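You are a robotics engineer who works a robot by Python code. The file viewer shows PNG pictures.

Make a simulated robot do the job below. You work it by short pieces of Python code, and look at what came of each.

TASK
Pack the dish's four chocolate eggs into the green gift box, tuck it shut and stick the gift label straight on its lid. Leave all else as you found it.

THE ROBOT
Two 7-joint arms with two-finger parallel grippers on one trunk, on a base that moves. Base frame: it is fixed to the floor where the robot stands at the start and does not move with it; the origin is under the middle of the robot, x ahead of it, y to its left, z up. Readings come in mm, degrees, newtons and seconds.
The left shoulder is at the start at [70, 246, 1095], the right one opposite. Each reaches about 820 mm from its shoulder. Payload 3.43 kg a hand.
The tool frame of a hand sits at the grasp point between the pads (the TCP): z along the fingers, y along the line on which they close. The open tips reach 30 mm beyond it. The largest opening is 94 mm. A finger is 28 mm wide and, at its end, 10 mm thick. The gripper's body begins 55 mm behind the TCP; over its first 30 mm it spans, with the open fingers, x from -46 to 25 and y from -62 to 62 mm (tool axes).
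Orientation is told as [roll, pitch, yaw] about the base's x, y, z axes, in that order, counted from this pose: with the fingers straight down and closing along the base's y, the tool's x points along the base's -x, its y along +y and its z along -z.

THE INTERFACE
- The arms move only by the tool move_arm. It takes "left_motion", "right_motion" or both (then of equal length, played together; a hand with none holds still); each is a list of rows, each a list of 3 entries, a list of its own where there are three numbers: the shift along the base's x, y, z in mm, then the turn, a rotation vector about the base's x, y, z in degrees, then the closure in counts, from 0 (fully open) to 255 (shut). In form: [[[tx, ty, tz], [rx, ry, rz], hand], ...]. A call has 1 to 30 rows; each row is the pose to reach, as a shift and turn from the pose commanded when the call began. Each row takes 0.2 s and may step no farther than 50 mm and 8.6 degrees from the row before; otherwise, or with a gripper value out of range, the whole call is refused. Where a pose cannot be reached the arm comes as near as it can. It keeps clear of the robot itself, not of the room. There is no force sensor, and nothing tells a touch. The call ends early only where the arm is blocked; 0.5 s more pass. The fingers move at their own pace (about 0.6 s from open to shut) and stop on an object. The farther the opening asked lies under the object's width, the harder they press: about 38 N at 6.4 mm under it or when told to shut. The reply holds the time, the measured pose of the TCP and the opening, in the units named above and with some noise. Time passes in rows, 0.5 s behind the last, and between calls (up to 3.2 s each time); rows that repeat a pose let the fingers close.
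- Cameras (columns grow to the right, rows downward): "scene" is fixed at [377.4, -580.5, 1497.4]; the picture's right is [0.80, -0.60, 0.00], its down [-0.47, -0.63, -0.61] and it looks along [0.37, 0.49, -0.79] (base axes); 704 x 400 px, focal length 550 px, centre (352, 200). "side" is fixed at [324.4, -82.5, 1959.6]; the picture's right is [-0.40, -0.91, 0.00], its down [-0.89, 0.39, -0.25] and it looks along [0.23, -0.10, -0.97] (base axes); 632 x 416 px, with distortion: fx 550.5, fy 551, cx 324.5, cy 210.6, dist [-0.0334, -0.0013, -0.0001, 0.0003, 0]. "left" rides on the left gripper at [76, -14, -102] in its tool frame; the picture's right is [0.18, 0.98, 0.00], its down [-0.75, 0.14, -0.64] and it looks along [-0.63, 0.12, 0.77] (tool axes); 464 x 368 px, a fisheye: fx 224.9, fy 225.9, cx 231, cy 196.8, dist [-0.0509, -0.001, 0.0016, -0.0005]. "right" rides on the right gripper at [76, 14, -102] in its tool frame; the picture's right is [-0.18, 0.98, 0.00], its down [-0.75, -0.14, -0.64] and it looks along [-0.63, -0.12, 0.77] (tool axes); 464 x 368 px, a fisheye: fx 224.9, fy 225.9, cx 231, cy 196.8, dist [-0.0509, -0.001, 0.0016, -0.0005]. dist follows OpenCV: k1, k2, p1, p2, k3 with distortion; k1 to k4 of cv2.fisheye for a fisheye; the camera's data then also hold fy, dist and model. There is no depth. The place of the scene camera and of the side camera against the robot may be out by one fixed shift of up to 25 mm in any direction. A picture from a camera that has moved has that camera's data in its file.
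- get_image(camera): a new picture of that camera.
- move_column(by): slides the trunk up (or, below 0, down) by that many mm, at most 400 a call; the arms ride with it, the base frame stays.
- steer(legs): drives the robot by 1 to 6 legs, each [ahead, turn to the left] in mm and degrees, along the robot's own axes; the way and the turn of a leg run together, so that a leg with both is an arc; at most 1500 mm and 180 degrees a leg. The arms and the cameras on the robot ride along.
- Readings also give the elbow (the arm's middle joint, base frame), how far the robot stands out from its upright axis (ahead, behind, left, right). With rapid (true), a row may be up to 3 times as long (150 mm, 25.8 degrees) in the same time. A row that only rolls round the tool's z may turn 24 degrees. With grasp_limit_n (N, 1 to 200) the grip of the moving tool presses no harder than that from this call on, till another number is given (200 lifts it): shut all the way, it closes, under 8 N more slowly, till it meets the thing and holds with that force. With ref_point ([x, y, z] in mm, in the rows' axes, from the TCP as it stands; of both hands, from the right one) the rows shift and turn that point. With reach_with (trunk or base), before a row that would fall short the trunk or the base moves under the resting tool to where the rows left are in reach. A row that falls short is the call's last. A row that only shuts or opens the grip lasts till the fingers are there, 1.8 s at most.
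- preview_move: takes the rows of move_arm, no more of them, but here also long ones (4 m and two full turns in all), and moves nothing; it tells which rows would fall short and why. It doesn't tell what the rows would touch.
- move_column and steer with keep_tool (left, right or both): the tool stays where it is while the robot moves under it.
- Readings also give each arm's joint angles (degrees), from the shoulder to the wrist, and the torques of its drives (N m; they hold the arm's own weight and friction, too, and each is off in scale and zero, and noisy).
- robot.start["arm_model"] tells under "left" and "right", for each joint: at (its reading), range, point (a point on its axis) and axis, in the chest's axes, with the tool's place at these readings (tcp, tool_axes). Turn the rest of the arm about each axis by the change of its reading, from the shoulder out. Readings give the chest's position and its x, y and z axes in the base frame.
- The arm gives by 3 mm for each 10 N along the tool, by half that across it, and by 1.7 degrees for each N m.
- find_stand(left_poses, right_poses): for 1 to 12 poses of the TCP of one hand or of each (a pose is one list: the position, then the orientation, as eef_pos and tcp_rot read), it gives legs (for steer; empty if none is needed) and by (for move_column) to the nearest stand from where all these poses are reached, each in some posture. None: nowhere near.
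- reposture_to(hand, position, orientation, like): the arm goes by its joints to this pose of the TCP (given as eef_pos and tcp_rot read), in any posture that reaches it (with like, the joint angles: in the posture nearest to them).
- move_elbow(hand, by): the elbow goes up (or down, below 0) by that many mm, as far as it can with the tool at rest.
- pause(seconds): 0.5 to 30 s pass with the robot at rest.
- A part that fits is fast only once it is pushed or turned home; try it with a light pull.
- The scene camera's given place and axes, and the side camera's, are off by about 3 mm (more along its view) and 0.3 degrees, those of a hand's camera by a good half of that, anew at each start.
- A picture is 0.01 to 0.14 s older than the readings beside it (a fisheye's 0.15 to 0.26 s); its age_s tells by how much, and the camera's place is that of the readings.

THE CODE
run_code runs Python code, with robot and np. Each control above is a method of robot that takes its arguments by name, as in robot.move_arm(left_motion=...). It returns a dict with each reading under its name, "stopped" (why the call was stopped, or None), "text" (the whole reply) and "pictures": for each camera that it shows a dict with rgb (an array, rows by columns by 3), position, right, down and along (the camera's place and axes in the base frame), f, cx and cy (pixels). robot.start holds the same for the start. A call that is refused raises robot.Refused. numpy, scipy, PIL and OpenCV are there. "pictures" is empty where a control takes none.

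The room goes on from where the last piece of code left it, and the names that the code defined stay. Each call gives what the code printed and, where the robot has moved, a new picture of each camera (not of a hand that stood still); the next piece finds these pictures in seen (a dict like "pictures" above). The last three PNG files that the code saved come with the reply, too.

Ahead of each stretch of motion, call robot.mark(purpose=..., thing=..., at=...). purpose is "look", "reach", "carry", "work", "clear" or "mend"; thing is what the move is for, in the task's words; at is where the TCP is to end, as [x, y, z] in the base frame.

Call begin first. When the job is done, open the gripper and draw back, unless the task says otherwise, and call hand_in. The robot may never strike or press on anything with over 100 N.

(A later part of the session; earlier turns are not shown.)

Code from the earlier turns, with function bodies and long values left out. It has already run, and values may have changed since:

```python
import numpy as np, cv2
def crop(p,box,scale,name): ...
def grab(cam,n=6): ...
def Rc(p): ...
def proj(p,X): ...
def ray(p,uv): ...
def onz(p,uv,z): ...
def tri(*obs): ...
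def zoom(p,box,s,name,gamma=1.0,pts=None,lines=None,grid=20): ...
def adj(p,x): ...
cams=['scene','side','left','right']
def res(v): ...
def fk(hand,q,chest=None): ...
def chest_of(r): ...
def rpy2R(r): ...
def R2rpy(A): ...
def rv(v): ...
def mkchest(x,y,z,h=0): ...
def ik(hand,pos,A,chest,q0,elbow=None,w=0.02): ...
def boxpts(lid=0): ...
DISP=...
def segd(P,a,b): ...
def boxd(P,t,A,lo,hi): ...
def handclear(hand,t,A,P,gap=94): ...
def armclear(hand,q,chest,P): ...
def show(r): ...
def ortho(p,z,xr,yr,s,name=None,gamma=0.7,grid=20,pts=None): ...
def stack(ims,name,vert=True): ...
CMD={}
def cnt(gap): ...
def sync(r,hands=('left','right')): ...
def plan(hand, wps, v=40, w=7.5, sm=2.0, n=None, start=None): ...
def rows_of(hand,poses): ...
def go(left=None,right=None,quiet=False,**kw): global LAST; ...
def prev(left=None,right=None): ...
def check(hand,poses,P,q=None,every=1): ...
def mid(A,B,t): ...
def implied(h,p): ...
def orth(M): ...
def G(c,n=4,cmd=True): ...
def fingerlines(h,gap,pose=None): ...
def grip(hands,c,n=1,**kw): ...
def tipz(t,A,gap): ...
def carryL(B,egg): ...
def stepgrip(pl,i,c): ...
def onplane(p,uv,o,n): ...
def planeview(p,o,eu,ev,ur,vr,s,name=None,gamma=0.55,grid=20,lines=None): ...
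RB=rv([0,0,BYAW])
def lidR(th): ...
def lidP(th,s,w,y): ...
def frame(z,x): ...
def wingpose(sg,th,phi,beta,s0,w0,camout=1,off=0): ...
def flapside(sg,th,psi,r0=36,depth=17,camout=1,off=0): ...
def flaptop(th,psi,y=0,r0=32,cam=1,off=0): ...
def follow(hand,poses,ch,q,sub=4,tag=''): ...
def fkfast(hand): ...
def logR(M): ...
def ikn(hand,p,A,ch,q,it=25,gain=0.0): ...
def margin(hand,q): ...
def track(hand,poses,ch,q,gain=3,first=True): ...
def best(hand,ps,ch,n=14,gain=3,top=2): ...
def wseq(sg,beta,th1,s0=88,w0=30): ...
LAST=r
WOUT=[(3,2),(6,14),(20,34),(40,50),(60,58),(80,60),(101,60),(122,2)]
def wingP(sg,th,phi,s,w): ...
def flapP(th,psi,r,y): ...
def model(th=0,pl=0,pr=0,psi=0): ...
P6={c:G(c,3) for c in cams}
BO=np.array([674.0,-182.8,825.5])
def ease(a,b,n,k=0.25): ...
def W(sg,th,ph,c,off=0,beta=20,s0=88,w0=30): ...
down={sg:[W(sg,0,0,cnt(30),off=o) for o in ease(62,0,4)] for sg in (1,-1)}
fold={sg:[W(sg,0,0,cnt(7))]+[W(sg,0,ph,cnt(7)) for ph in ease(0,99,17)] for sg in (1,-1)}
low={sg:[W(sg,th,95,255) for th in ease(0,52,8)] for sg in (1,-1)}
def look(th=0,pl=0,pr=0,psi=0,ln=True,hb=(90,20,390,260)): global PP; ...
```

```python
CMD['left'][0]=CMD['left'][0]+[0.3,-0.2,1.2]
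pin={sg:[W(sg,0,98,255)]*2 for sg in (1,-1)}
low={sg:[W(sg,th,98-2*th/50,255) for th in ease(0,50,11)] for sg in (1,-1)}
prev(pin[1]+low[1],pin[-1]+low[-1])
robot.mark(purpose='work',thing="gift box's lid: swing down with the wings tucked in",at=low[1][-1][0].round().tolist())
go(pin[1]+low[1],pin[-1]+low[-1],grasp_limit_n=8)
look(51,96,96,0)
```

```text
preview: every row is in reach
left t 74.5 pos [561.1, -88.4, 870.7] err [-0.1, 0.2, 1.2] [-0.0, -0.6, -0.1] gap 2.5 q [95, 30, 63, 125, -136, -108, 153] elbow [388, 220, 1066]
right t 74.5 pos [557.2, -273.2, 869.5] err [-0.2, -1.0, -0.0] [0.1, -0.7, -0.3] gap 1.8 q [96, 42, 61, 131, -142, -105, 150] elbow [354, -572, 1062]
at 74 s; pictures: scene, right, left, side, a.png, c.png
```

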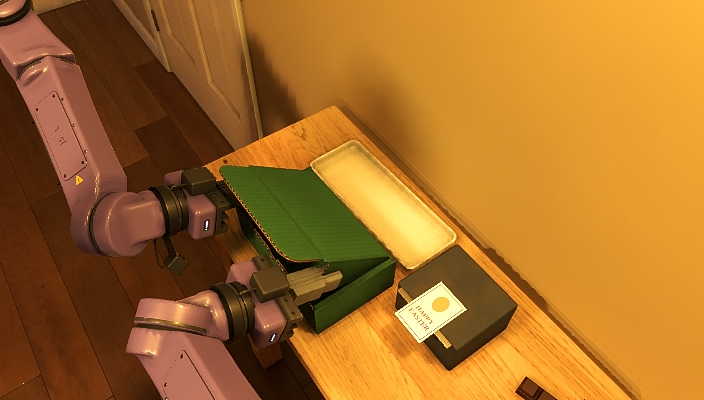

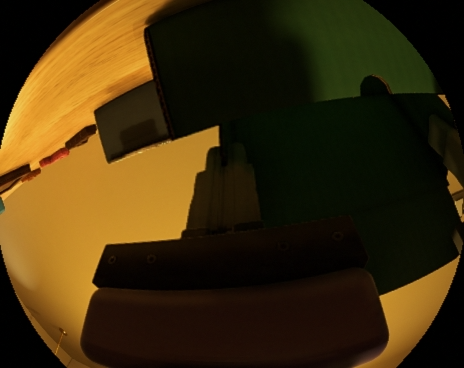

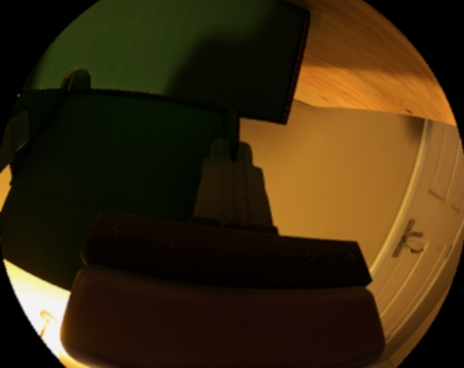

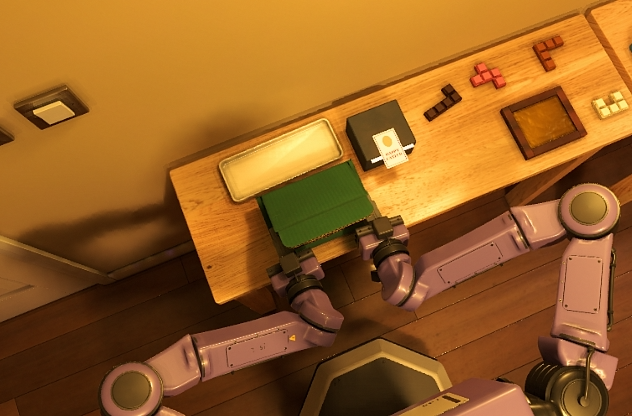

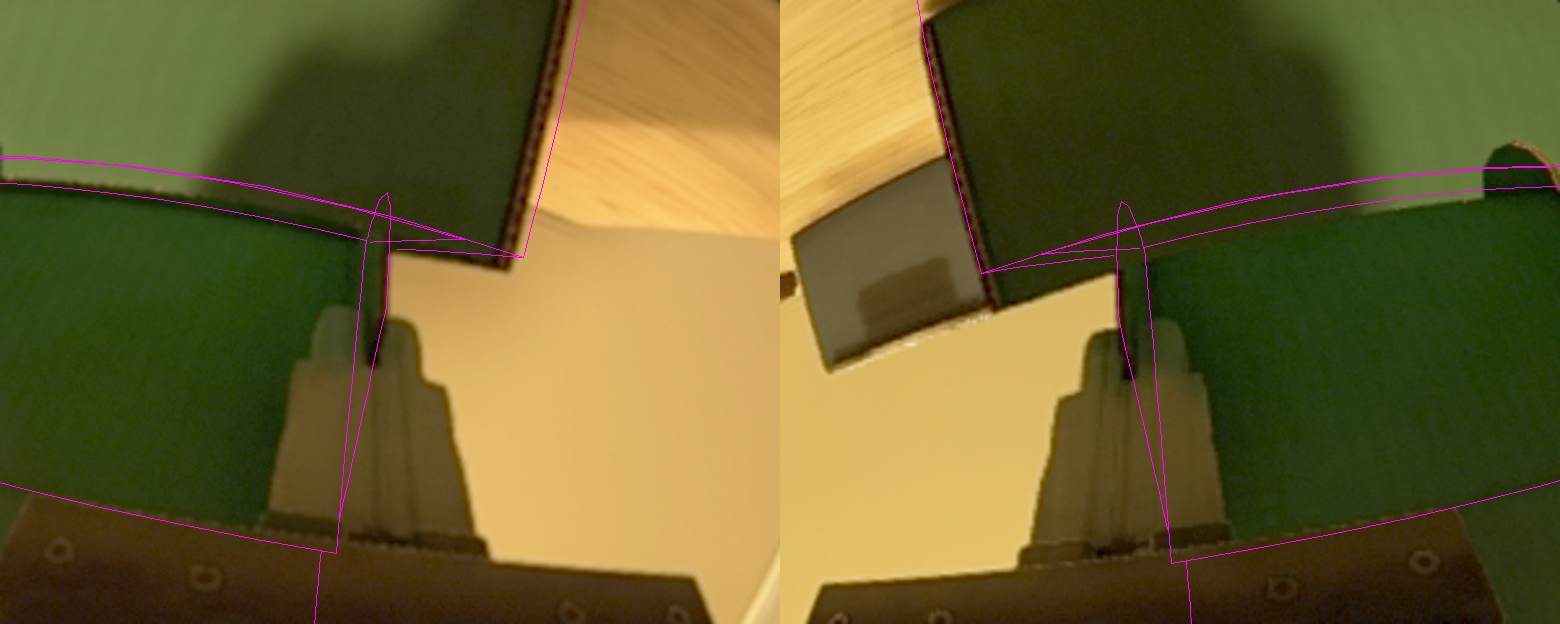

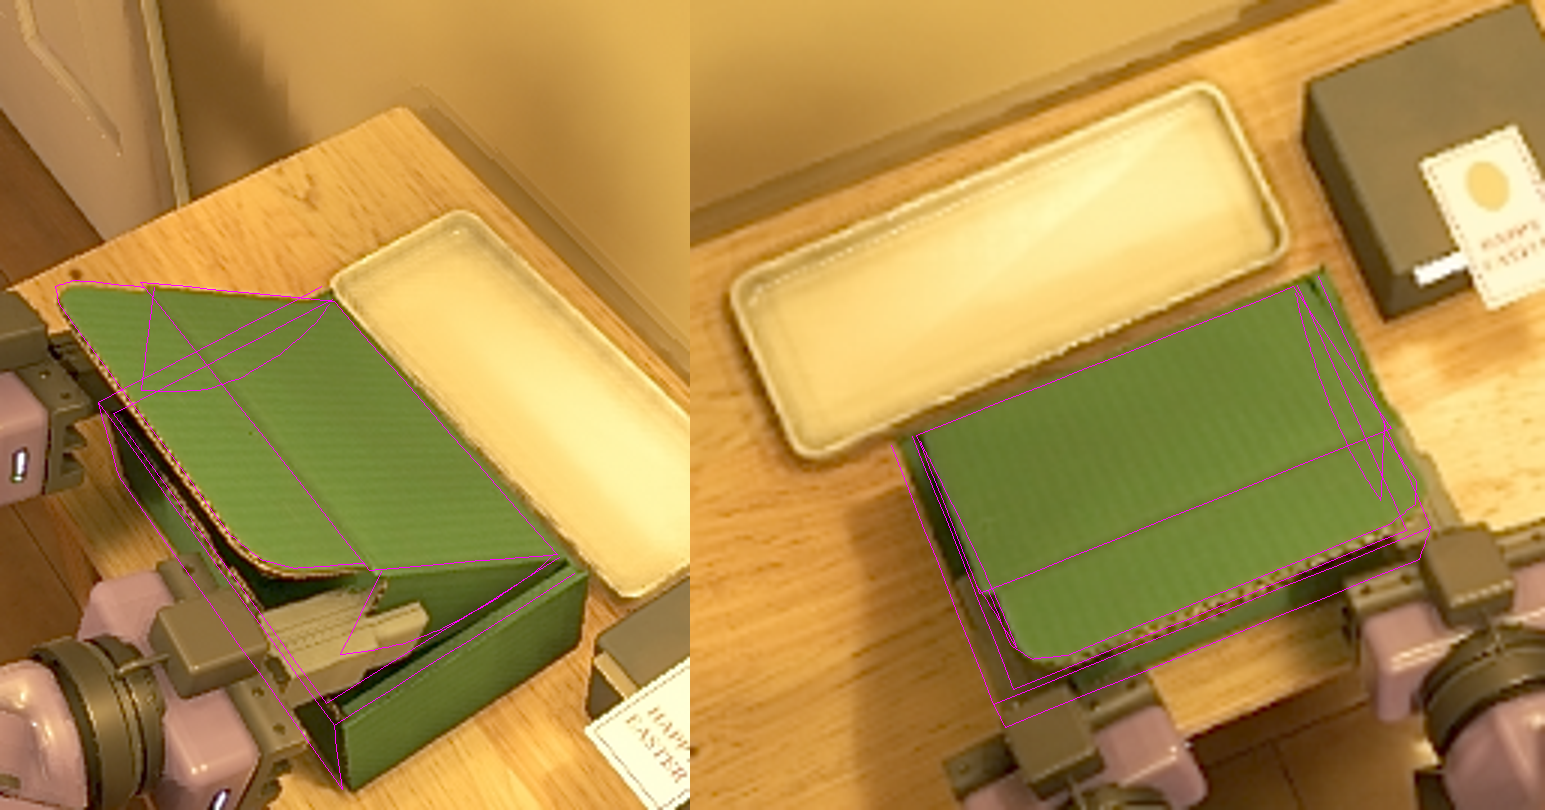

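```python
PW=PP
zoom(PP['scene'],(205,150,415,340),6,'a.png',0.6,grid=10)
zoom(PP['side'],(245,145,395,265),8,'b.png',0.6,grid=10)
t,A,_=CMD['right']
for uv in [(206.5,171),(197,174),(246.5,163.5),(253.5,163.5),(208,148),(246,144)]:
    print(uv,(A.T@(onplane(PP['right'],uv,t+A[:,0]*13,A[:,0])-t)).round(1))
q0=np.array(LAST['left_joint angles']); ch=chest_of(LAST)
for co in (1,-1):
    ap=flapside(1,52,0,33,11,co,off=40); back=wingpose(1,50,96,20,88,30,1,off=55)
    pl=plan('left',[(back[0],back[1],cnt(16),20),(np.array([505,-35,895]),mid(back[1],ap[1],.3),None),(ap[0]+[-12,12,0],mid(back[1],ap[1],.9),None),(ap[0],ap[1],None)])
    ps=[x[:2] for x in pl]+[flapside(1,52,psi,33,11,co) for psi in range(0,96,12)]
    m,Q=track('left',ps,ch,q0,gain=1); print(co,len(pl),m); print(np.array(Q)[::3].round().astype(int))
    prev(pl+[[*x,0] for x in ps[len(pl):]])
```

```text
(206.5, 171) [ 13.  -10.3   2.4]
(197, 174) [ 13.  -15.6   1. ]
(246.5, 163.5) [13.  12.   3.5]
(253.5, 163.5) [13.  15.8  2.5]
(208, 148) [ 13.  -11.9  30.4]
(246, 144) [13.  13.1 26.9]
1 22 1
[[  86   34   72  126 -138 -111  146]
 [  82   37   77  135 -134 -118  148]
 [  85   56   81  142 -134  -86  137]
 [  87   71   84  140 -121  -53  118]
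 [  89   75   84  131  -84  -35   86]
 [  81   74   90  120  -34  -39   51]
 [  73   69   94  107   -1  -54   41]
 [  70   62   94   99   14  -64   41]
 [  66   58   97  101   10  -57   15]
 [  59   56  103   98    6  -58  -21]]
preview: every row is in reach
-1 21 -267
[[  86   34   72  126 -138 -111  146]
 [  82   37   74  135 -138 -119  147]
 [ 104   46   47  142 -164  -96  143]
 [ 135   15    8  142 -164 -101  172]
 [ 140    1   -8  140 -164 -109  172]
 [ 138  -13  -21  131 -164 -126  172]
 [ 131  -20  -29  116 -164 -142  172]
 [ 131  -23  -26  112 -164 -140  172]
 [ 120  -23  -26  103 -164 -158  172]
 [ 113  -23  -28   97 -164 -164  163]]
preview: left hand would fall short: row 9, 10, 11, 12, 13, 14, 15, 16, 17, 18, 19, 20, 21, 22, 23, 24, 25, 26, 27, 28, 29 (row 9: joint 4, 5, 7 at its end (1 is at the shoulder); short by 10.0 mm and 8.0 degrees; another posture of the arm reaches the last pose; with reach_with the robot looks for a place from which the rows are in reach)
at 74 s; pictures: scene, side, a.png, b.png
```

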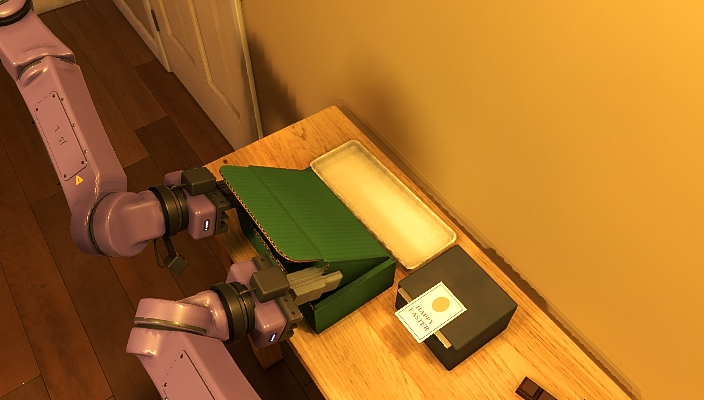

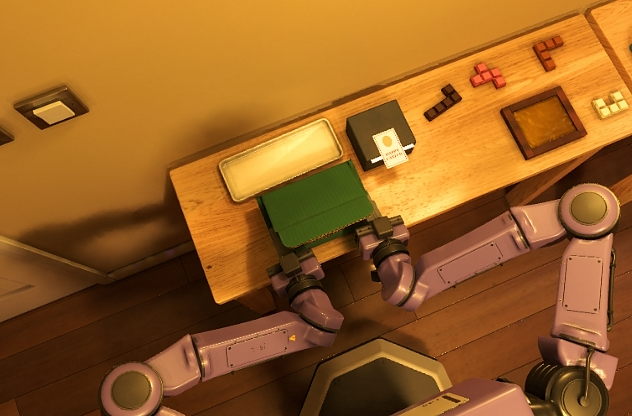

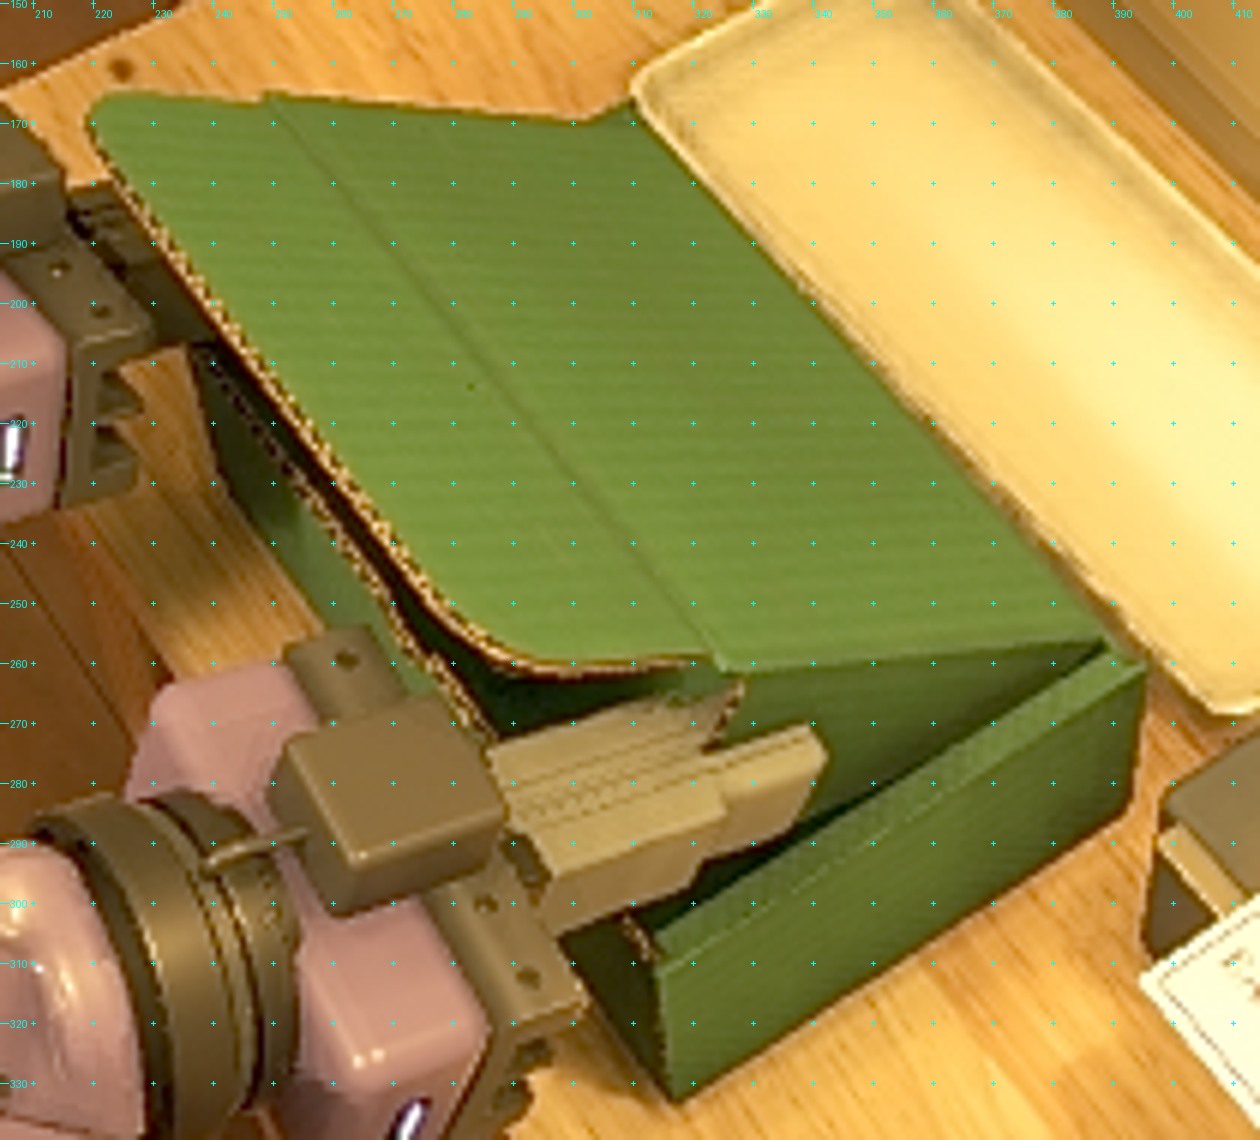

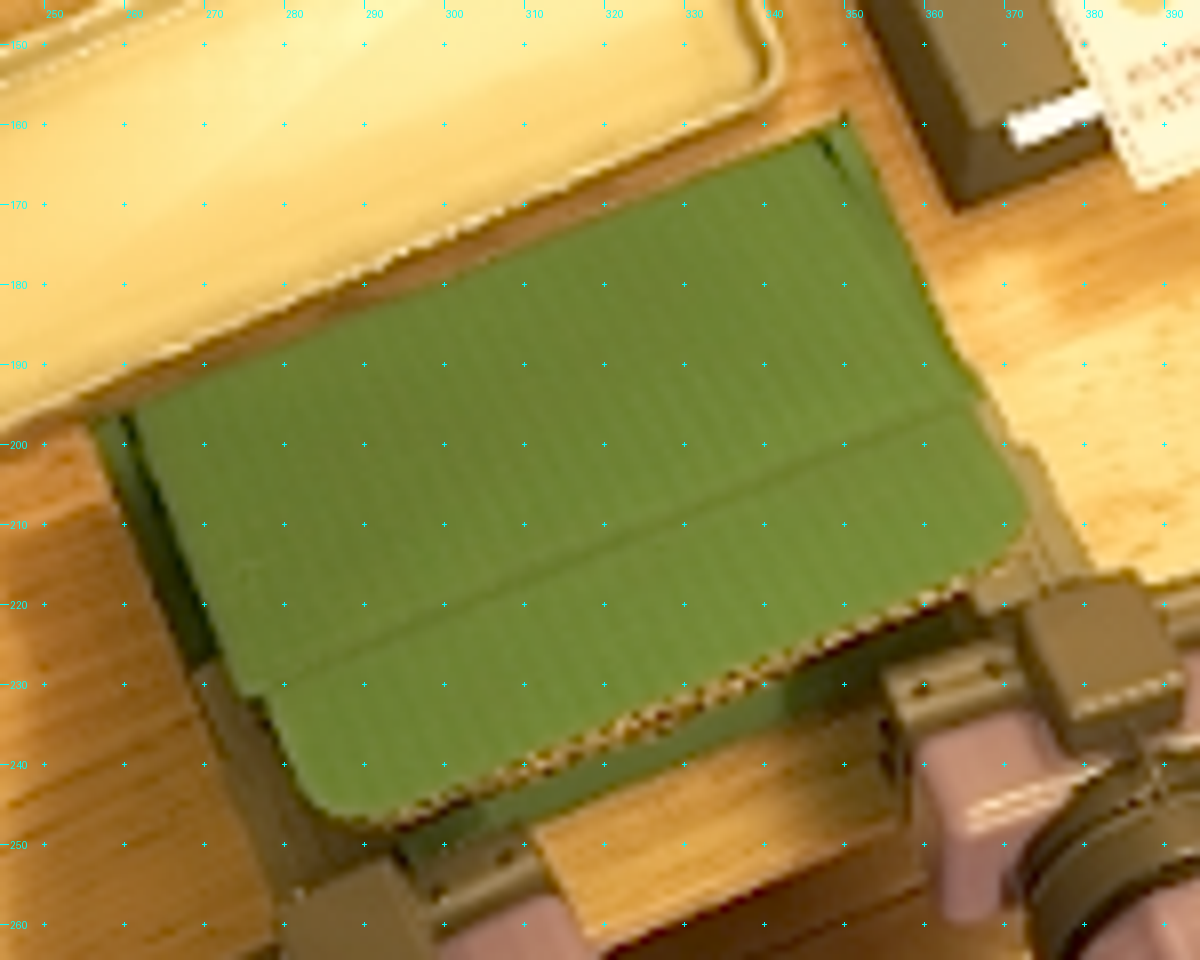

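```python
BO=np.array([676.3,-185.0,825.5])
def cloud(th,psi,pl=90,pr=90,wings=(1,-1),flap=True):
    P=[lidP(th,s,0,y) for s in np.linspace(0,131,23) for y in np.linspace(-96,96,33)]
    if flap: P+=[flapP(th,psi,r,y) for r in np.linspace(0,60,13) for y in np.linspace(-92,92,37) if not(r>50 and abs(y)>85)]
    so=[3,6,20,40,60,80,101,122]; wo=[2,14,34,50,58,60,60,2]
    for sg in wings: P+=[wingP(sg,th,pl if sg>0 else pr,s,w) for s in np.linspace(3,122,25) for w in np.linspace(0,np.interp(s,so,wo),12)]
    B=lambda x,y,z:BO+RB@np.array([x,y,z],float)
    P+=[B(x,y,z) for x in np.linspace(-133,0,28) for y in (-109,-98,98,109) for z in (0,-20,-40)]+[B(-133,y,z) for y in np.linspace(-109,109,45) for z in (0,-15,-30,-45,-60)]
    return np.array(P)
def hc(hand,t,A,g,P):
    gap=94*(1-g/255); cy=-14 if hand=='left' else 14; T=lambda v:t+A@np.array(v,float)
    f=min(min(boxd(P,t,A,[-14,min(s*gap/2,s*(gap/2+10)),2],[14,max(s*gap/2,s*(gap/2+10)),30]).min(),boxd(P,t,A,[-15,min(s*gap/2,s*(gap/2+16)),-55],[15,max(s*gap/2,s*(gap/2+16)),2]).min()) for s in(-1,1))
    return dict(fing=f,body=min(boxd(P,t,A,[-25,-62,-125],[25,62,-55]).min(),boxd(P,t,A,[-46,-22,-110],[0,22,-55]).min()),cam=segd(P,T([80,cy,-107]),T([30,0,-125])).min()-18,wr=segd(P,T([0,0,-195]),T([0,0,-130])).min()-50)
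TAB=np.array([[x,y,759] for x in np.arange(498,830,12) for y in np.arange(-600,85,12)])
def chk(hand,pl,P):
    P=np.r_[P,DISP,TAB]; C=[hc(hand,*x,P) for x in pl]
    for k in C[0]: print('  ',k,[int(c[k]) for c in C])
ap=flapside(1,52.5,0,33,18,1,off=42); back=wingpose(1,50,96,20,88,30,1,off=48)
pL=[[*CMD['left'][:2],cnt(15)]]+plan('left',[(back[0],back[1],cnt(15),18),(np.array([512,-38,885]),mid(back[1],ap[1],.22),None),(ap[0]+[-8,12,-4],mid(back[1],ap[1],.85),None),(ap[0],ap[1],None)],start=[*CMD['left'][:2],cnt(15)])
stepgrip(pL,12,cnt(30))
chk('left',pL,cloud(52.5,0,93,96)); m,Q=track('left',[x[:2] for x in pL],ch,q0,gain=1); print(m,np.array(Q)[:,3].round()); prev(pL)
```

```text
fing [6, 6, 6, 15, 23, 26, 31, 38, 42, 42, 41, 39, 31, 29, 27, 25, 24, 25, 28, 29, 28, 28, 28]
   body [7, 8, 16, 32, 40, 45, 46, 49, 55, 59, 63, 69, 74, 81, 87, 94, 100, 106, 111, 108, 104, 102, 99]
   cam [79, 83, 95, 111, 121, 124, 127, 133, 136, 136, 135, 135, 135, 137, 139, 142, 146, 150, 155, 156, 156, 155, 155]
   wr [42, 45, 56, 70, 78, 82, 88, 96, 102, 104, 106, 110, 113, 118, 122, 127, 132, 136, 139, 138, 127, 119, 116]
2 [125. 126. 128. 131. 134. 138. 140. 142. 141. 140. 138. 135. 132. 129.
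 125. 121. 118. 114. 110. 106. 102. 100.  99.]
preview: every row is in reach
at 74 s; pictures: scene, side
```

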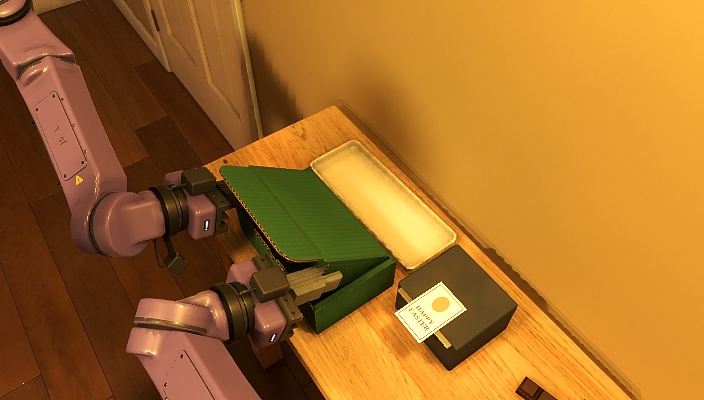

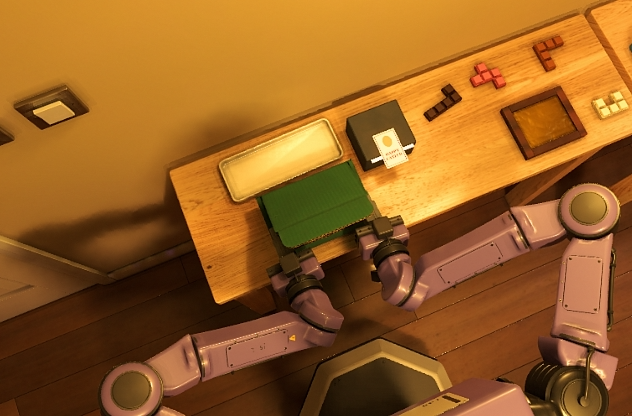

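```python
robot.mark(purpose='reach',thing="gift box's tuck flap",at=flapside(1,52.5,0,33,18)[0].round().tolist())
go(pL)
look(52.5,90,96,0)
zoom(PP['left'],(130,60,330,240),6,'b.png',0.5,lines=model(52.5,90,96,0),grid=10)
```

```text
left t 79.9 pos [549.6, -35.6, 924.9] err [0.3, 0.7, -0.4] [-0.2, -0.2, 0.1] gap 29.4 q [78, 61, 84, 99, 20, -63, 35] elbow [282, 336, 1016]
at 80 s; pictures: scene, left, side, a.png, c.png, b.png
```

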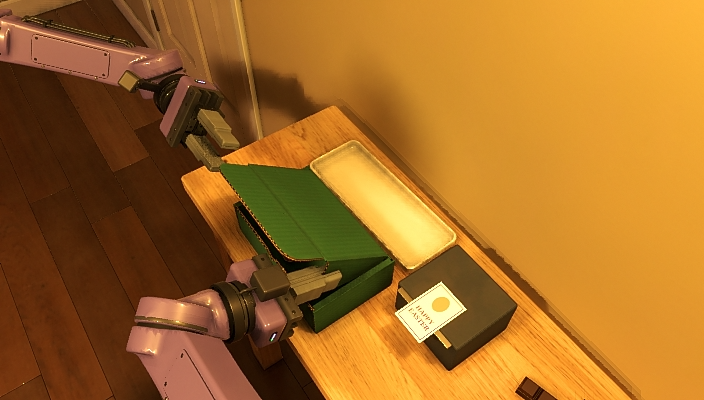

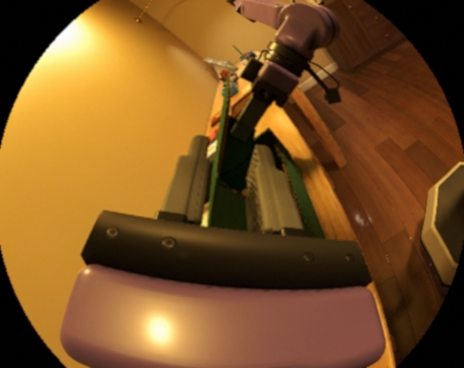

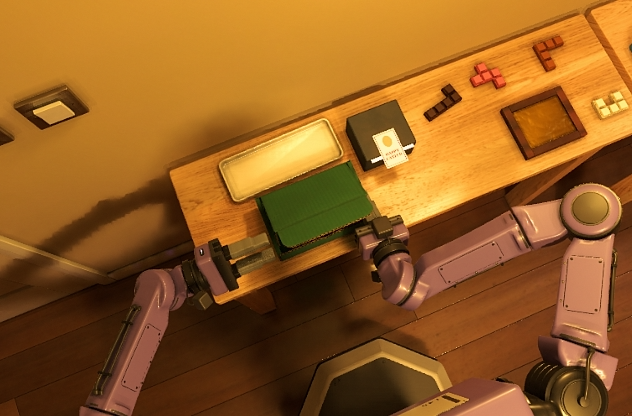

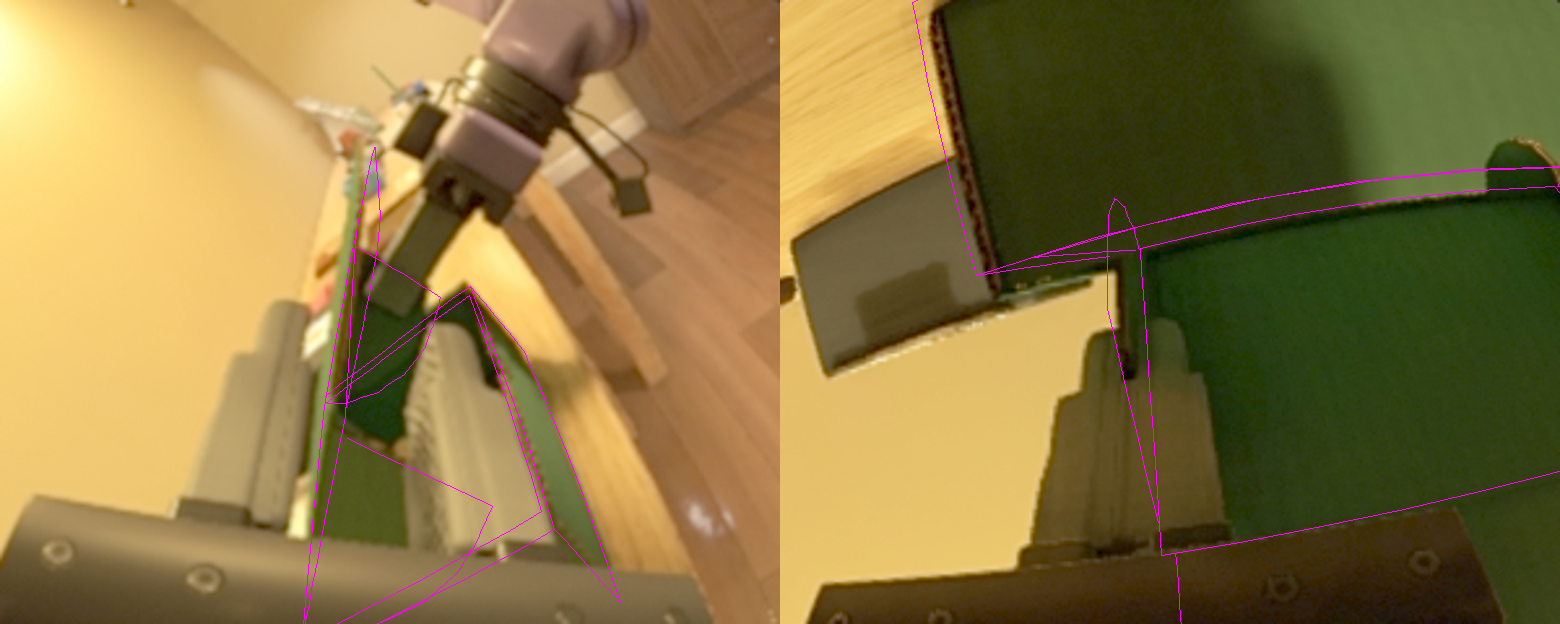

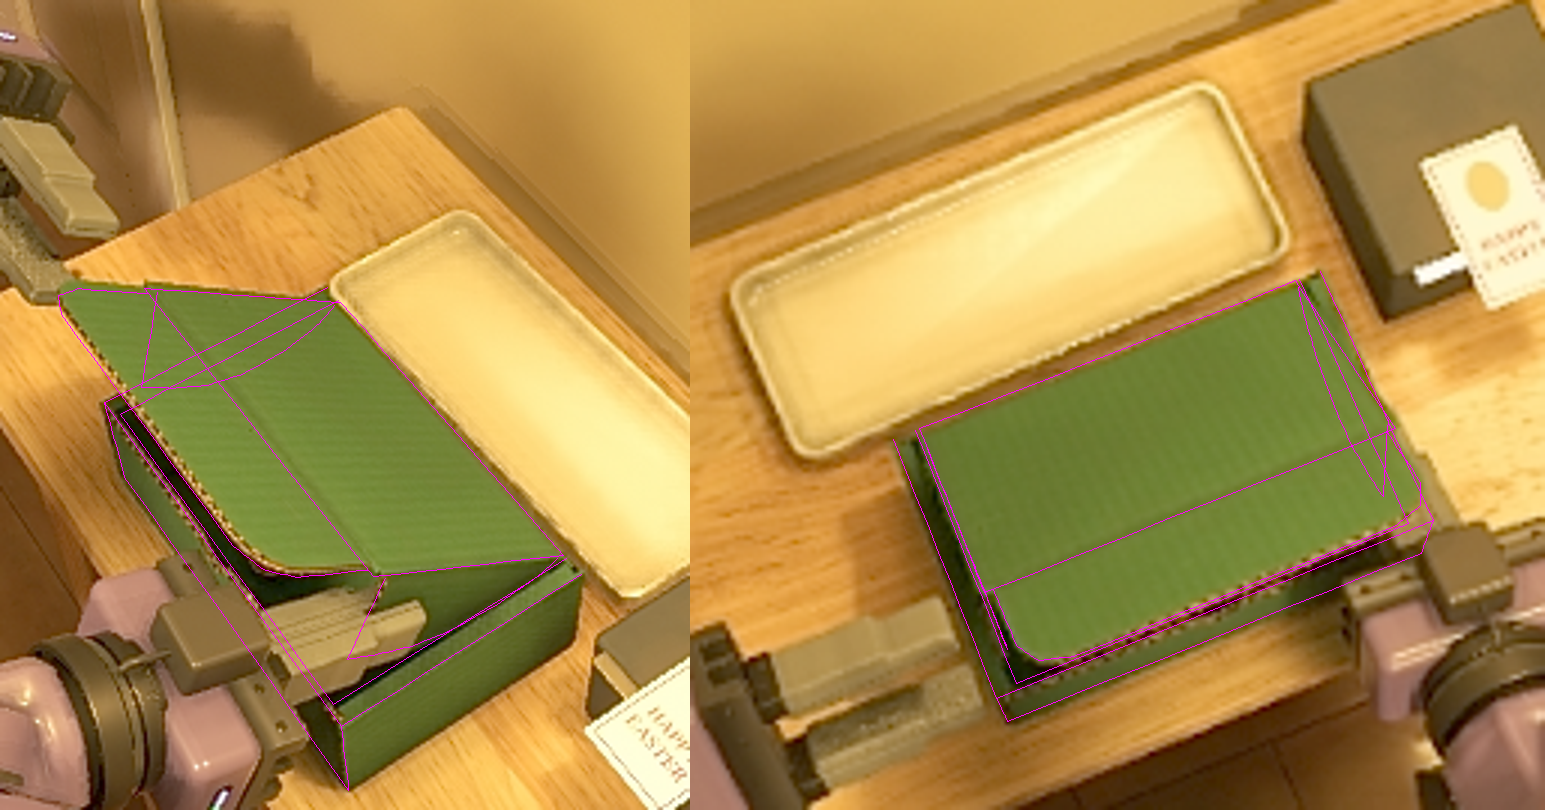

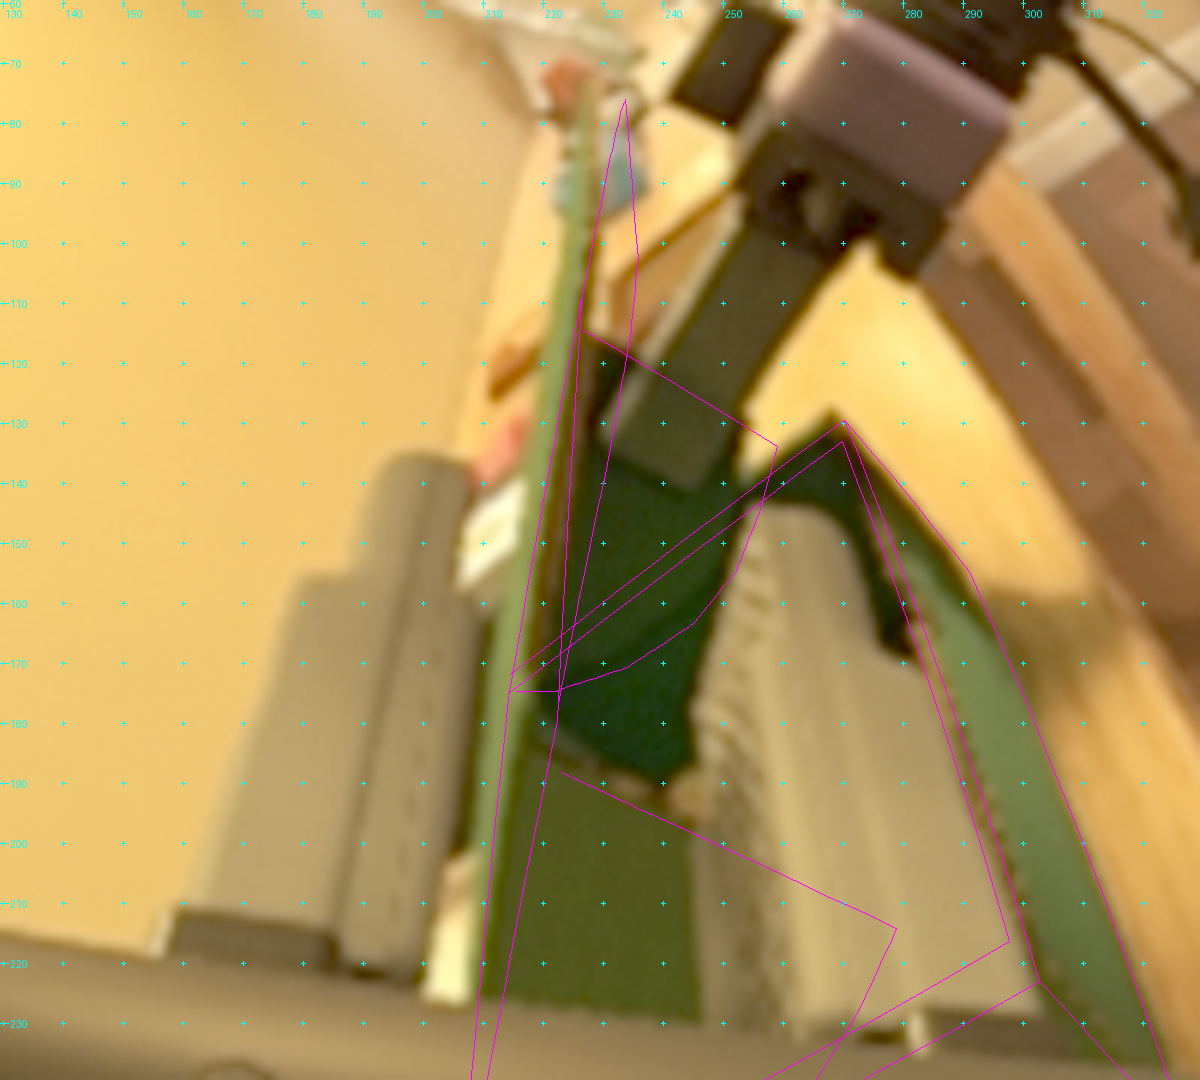

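```python
BO=np.array([675.0,-184.0,826.0])
M=model(50.3,90,96,0)
zoom(PP['left'],(180,60,330,240),6,'b.png',0.5,lines=M,grid=0)
stack([zoom(PP['scene'],(205,150,405,340),4.5,None,0.6,lines=M,grid=0),zoom(PP['side'],(245,145,385,265),6,None,0.6,lines=M,grid=0)],'c.png',vert=False)
```

```text
at 80 s; pictures: b.png, c.png
```

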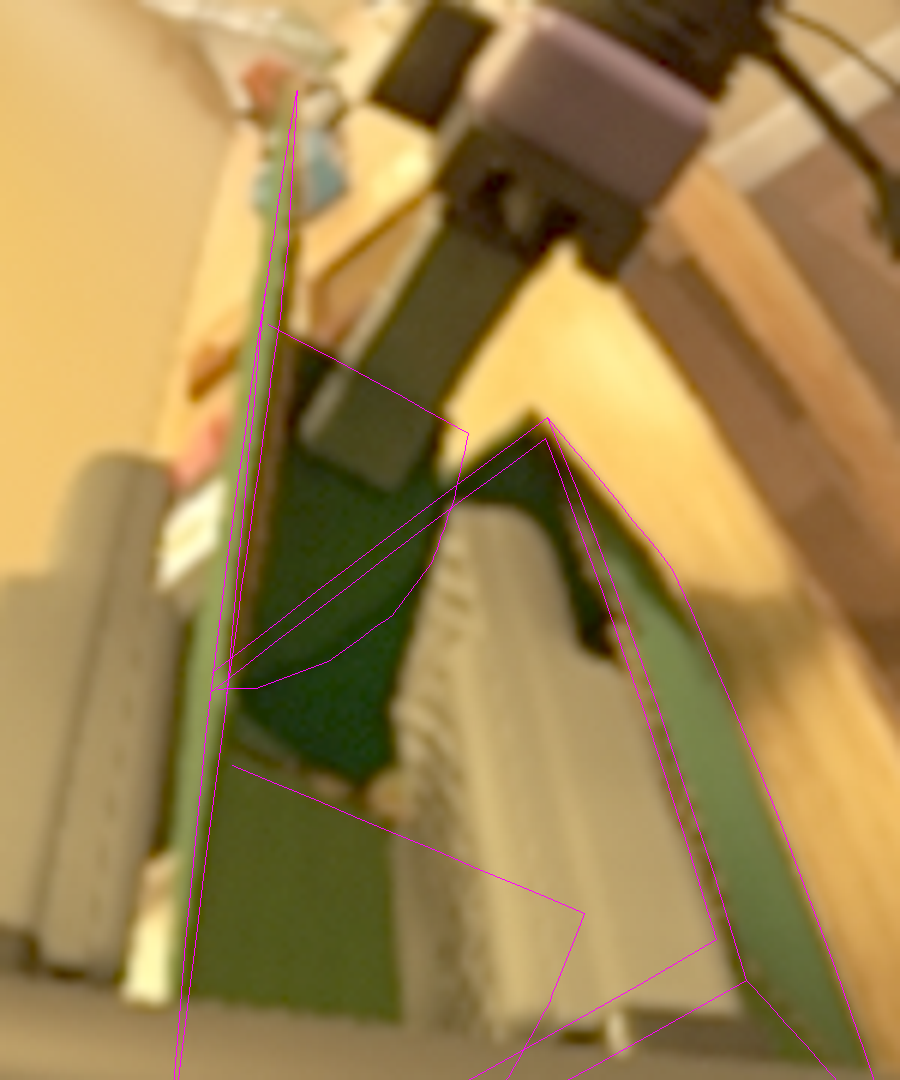

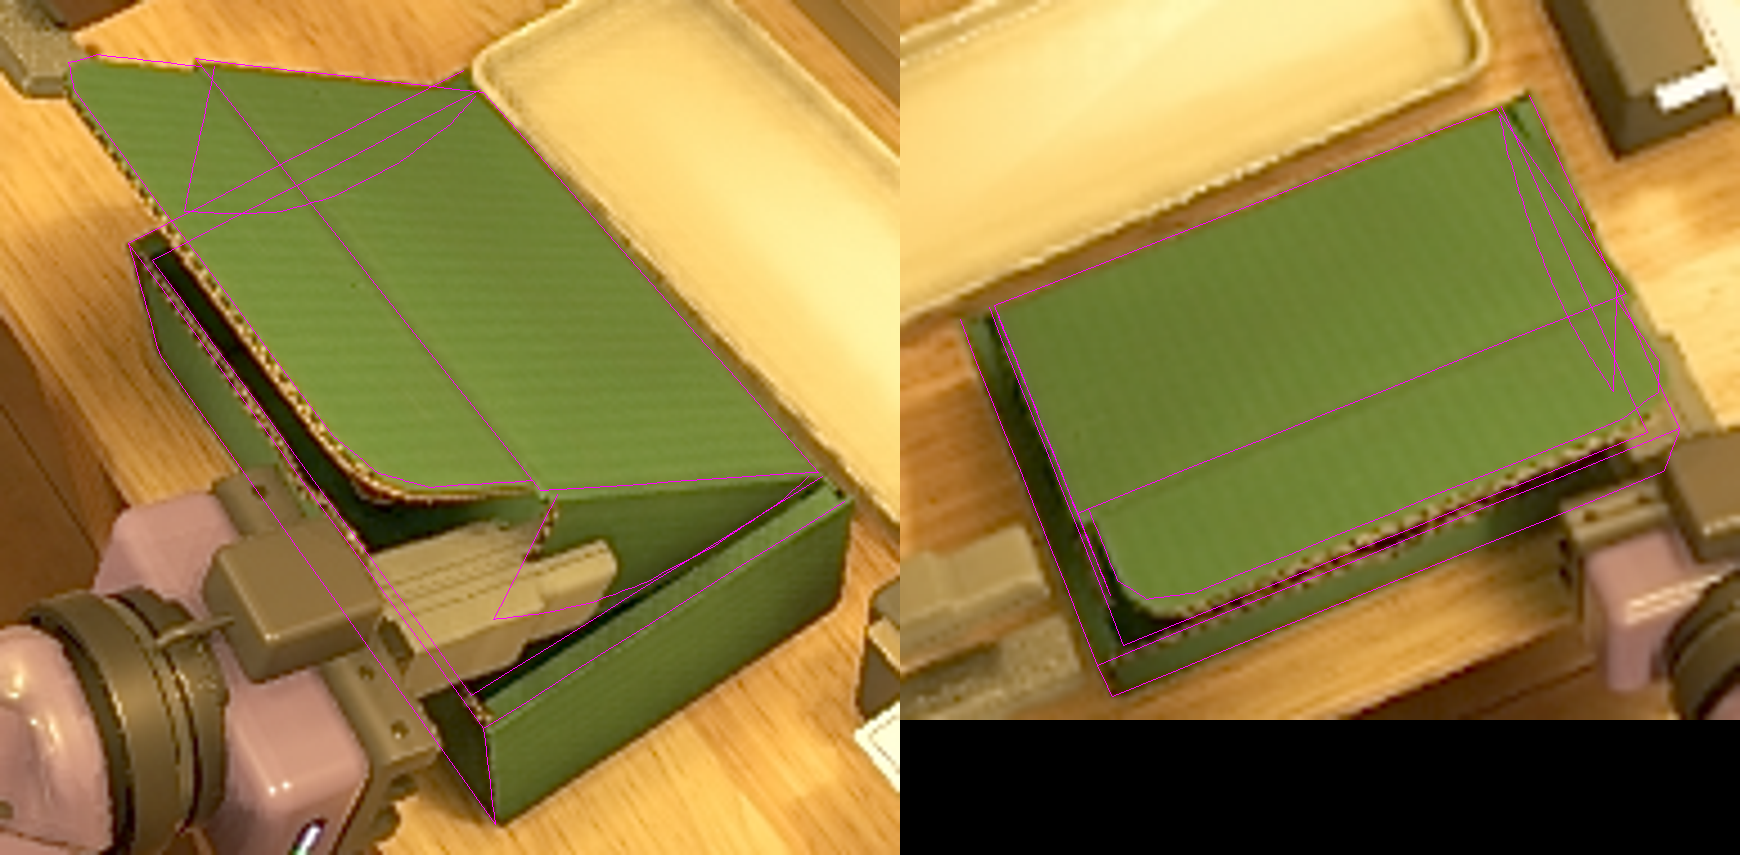

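```python
TH=50.6
def F(th,psi,c,off=0): return [*flapside(1,th,psi,33,18,1,off),c]
pL=plan('left',[(F(TH,0,0,26)[0],F(TH,0,0)[1],None,14),(F(TH,0,0)[0],None,None,14)],sm=1.5)+[F(TH,0,255)]
robot.mark(purpose='reach',thing="gift box's tuck flap",at=pL[-1][0].round().tolist())
go(pL,grasp_limit_n=15)
def Vpose(tilt,tip): 
    A=RB@rv([0,-tilt,0])@rpy2R([0,0,90]); return np.array(tip,float)-30*A[:,2],A
vap=Vpose(20,lidP(57,131,0,0)+[-22,0,62]); print(vap[0].round())
back=wingpose(-1,50,96,20,88,30,1,off=48)
st=[*CMD['right'][:2],cnt(15)]
pR=[st]+plan('right',[(back[0],back[1],None,18),(np.array([512,-335,890]),mid(back[1],vap[1],.15),None),(np.array([520,-320,985]),mid(back[1],vap[1],.65),None),(vap[0],vap[1],None)],start=st)
chk('right',pR,cloud(TH,0,90,93)); m,Q=track('right',[x[:2] for x in pR],chest_of(LAST),np.array(LAST['right_joint angles']),gain=1); print(m); print(np.array(Q)[::2].round().astype(int))
roll=[F(TH+6.4*np.clip((ps-50)/45,0,1),ps,255) for ps in ease(0,95,16)]
pL=[F(TH,0,255)]*8+roll
prev(pL,pR)
for i in range(6,len(pR)):
    ps=ease(0,95,16)[min(max(i-8,0),15)] if i>=8 else 0
    print(i,{k:int(x) for k,x in hc('right',*pR[i],cloud(TH,ps)).items()},end=' ')
```

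```text
left t 82.9 pos [550.4, -76.8, 930.0] err [-0.1, 0.6, -0.1] [-0.1, -0.3, -0.1] gap 2.1 q [79, 56, 84, 100, 19, -56, 35] elbow [306, 320, 1015]
[ 533. -181.  988.]
   fing [3, 4, 4, 14, 22, 30, 42, 44, 37, 31, 27, 24, 24, 20, 12, 3, 4, 4, 5, 6]
   body [12, 14, 20, 34, 43, 51, 59, 61, 63, 67, 72, 79, 87, 92, 92, 88, 87, 89, 90, 91]
   cam [81, 85, 97, 113, 126, 134, 141, 142, 142, 143, 146, 151, 157, 158, 151, 139, 129, 123, 123, 125]
   wr [46, 49, 60, 74, 83, 90, 98, 100, 101, 103, 108, 114, 121, 124, 120, 115, 115, 116, 116, 117]
-23
[[  91   43   66  131 -142 -105  146]
 [  90   45   67  134 -141 -108  146]
 [  91   50   67  141 -141 -108  142]
 [ 103   66   60  144 -144  -85  115]
 [ 112   70   61  144 -129  -75   89]
 [ 119   70   65  143 -109  -73   66]
 [ 124   66   68  137  -89  -76   46]
 [ 125   56   72  130  -75  -81   34]
 [ 124   40   74  119  -64  -87   26]
 [ 122   27   76  108  -55  -93   19]]
preview: right hand would fall short: row 7, 8, 9, 10, 11, 12, 13 (row 7: joint 4 at its end (1 is at the shoulder); short by 20.0 mm and 7.0 degrees; another posture of the arm reaches the last pose; with reach_with the robot looks for a place from which the rows are in reach)
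6 {'fing': 41, 'body': 59, 'cam': 141, 'wr': 98} 7 {'fing': 44, 'body': 61, 'cam': 142, 'wr': 100} 8 {'fing': 37, 'body': 62, 'cam': 141, 'wr': 101} 9 {'fing': 30, 'body': 65, 'cam': 142, 'wr': 103} 10 {'fing': 26, 'body': 72, 'cam': 145, 'wr': 109} 11 {'fing': 27, 'body': 82, 'cam': 152, 'wr': 118} 12 {'fing': 36, 'body': 96, 'cam': 163, 'wr': 132} 13 {'fing': 42, 'body': 108, 'cam': 171, 'wr': 144} 14 {'fing': 43, 'body': 116, 'cam': 170, 'wr': 149} 15 {'fing': 46, 'body': 122, 'cam': 167, 'wr': 155} 16 {'fing': 53, 'body': 132, 'cam': 169, 'wr': 164} 17 {'fing': 57, 'body': 142, 'cam': 175, 'wr': 168} 18 {'fing': 57, 'body': 142, 'cam': 177, 'wr': 168} 19 {'fing': 57, 'body': 142, 'cam': 178, 'wr': 167}
at 83 s; pictures: scene, left, side
```

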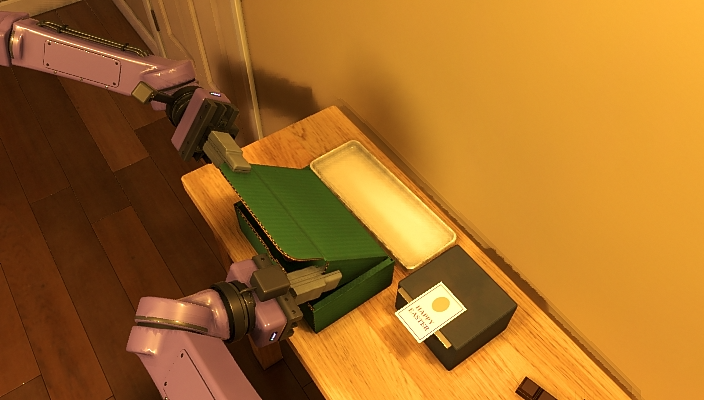

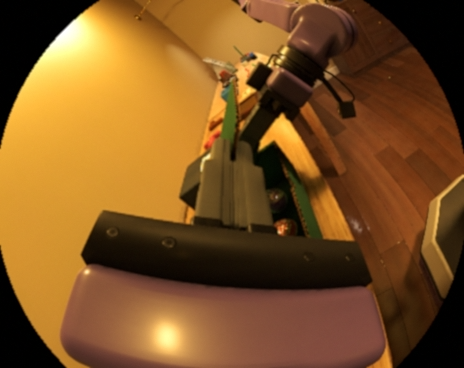

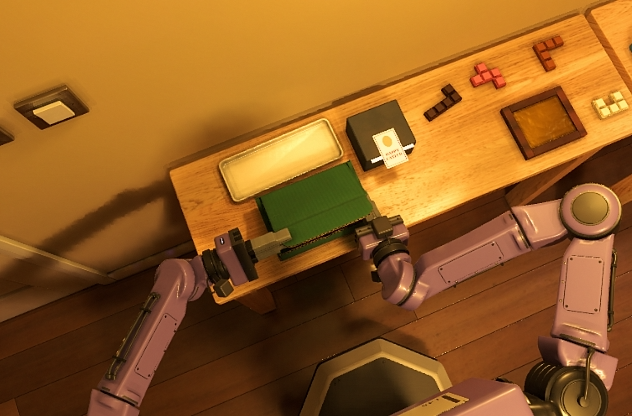

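```python
back=wingpose(-1,50,96,20,88,30,1,off=42)
pR=[st]+plan('right',[(back[0],back[1],None,16),(np.array([535,-318,884]),mid(back[1],vap[1],.08),None,25),(np.array([565,-342,915]),mid(back[1],vap[1],.32),None),(np.array([570,-320,1000]),mid(back[1],vap[1],.72),None),(vap[0]+[0,0,4],vap[1],None)],start=st)
chk('right',pR,cloud(TH,0,90,93)); m,Q=track('right',[x[:2] for x in pR],chest_of(LAST),np.array(LAST['right_joint angles']),gain=1); print(m,np.array(Q)[:,3].round())
K=8; pL=[F(TH,0,255)]*K+roll
prev(pL,pR)
print([int(hc('right',*pR[i],cloud(TH,ease(0,95,16)[min(i-K,15)] if i>=K else 0))['fing']) for i in range(len(pR))])
chk('left',roll[-1:],cloud(57,95,90,90,flap=False))
```

```text
fing [3, 4, 4, 10, 13, 12, 22, 28, 32, 35, 37, 37, 40, 46, 50, 47, 33, 22, 14, 10, 10]
   body [12, 14, 19, 30, 34, 33, 34, 27, 22, 23, 27, 35, 46, 58, 71, 80, 84, 86, 90, 93, 94]
   cam [81, 85, 95, 109, 116, 115, 115, 112, 110, 111, 114, 119, 127, 136, 147, 151, 144, 132, 126, 127, 128]
   wr [46, 49, 58, 70, 74, 72, 71, 69, 69, 71, 77, 84, 93, 104, 116, 121, 119, 117, 119, 120, 120]
4 [131. 132. 134. 137. 139. 140. 140. 140. 138. 136. 135. 133. 130. 127.
 124. 120. 118. 115. 111. 107. 106.]
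preview: every row is in reach
[1, 1, 1, 9, 13, 11, 21, 27, 32, 35, 37, 37, 40, 46, 55, 57, 54, 56, 59, 60, 61]
   fing [3]
   body [50]
   cam [27]
   wr [59]
at 83 s; pictures: scene, side
```

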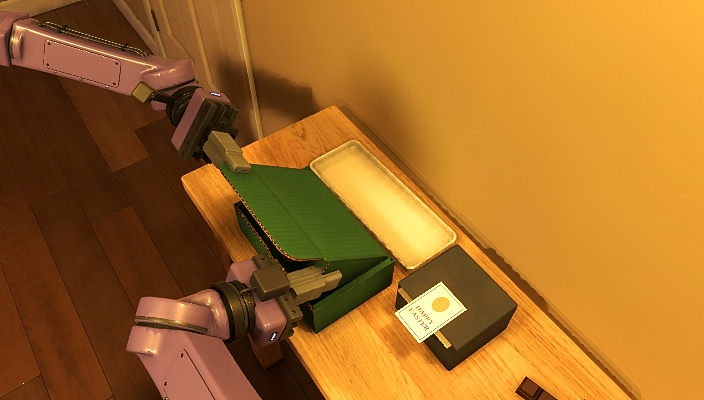

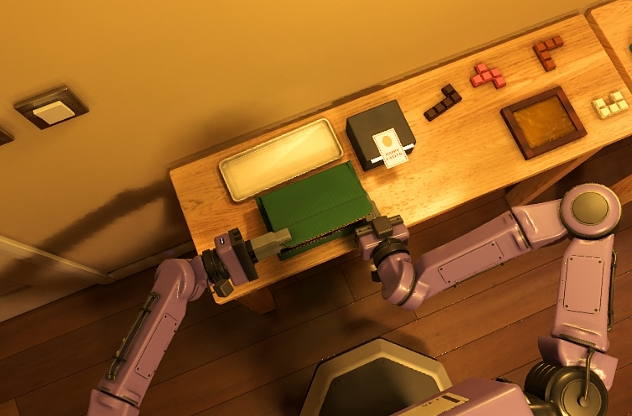

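```python
stepgrip(pR,14,cnt(64))
robot.mark(purpose='work',thing="gift box's tuck flap: fold down (right hand rises over the lid)",at=roll[-1][0].round().tolist())
go(pL,pR)
look(57,90,90,95)
```

```text
Traceback (most recent call last):
  File "code48", line 4, in <module>
    go(pL,pR)
    ~~^^^^^^^
  File "code12", line 38, in go
    r=robot.move_arm(**{h+'_motion':rows_of(h,pl[h][k:k+m]) for h in pl},**kw); LAST=r
Refused: row 17 steps farther than a row can; nothing moved
at 83 s; pictures: scene, side
```

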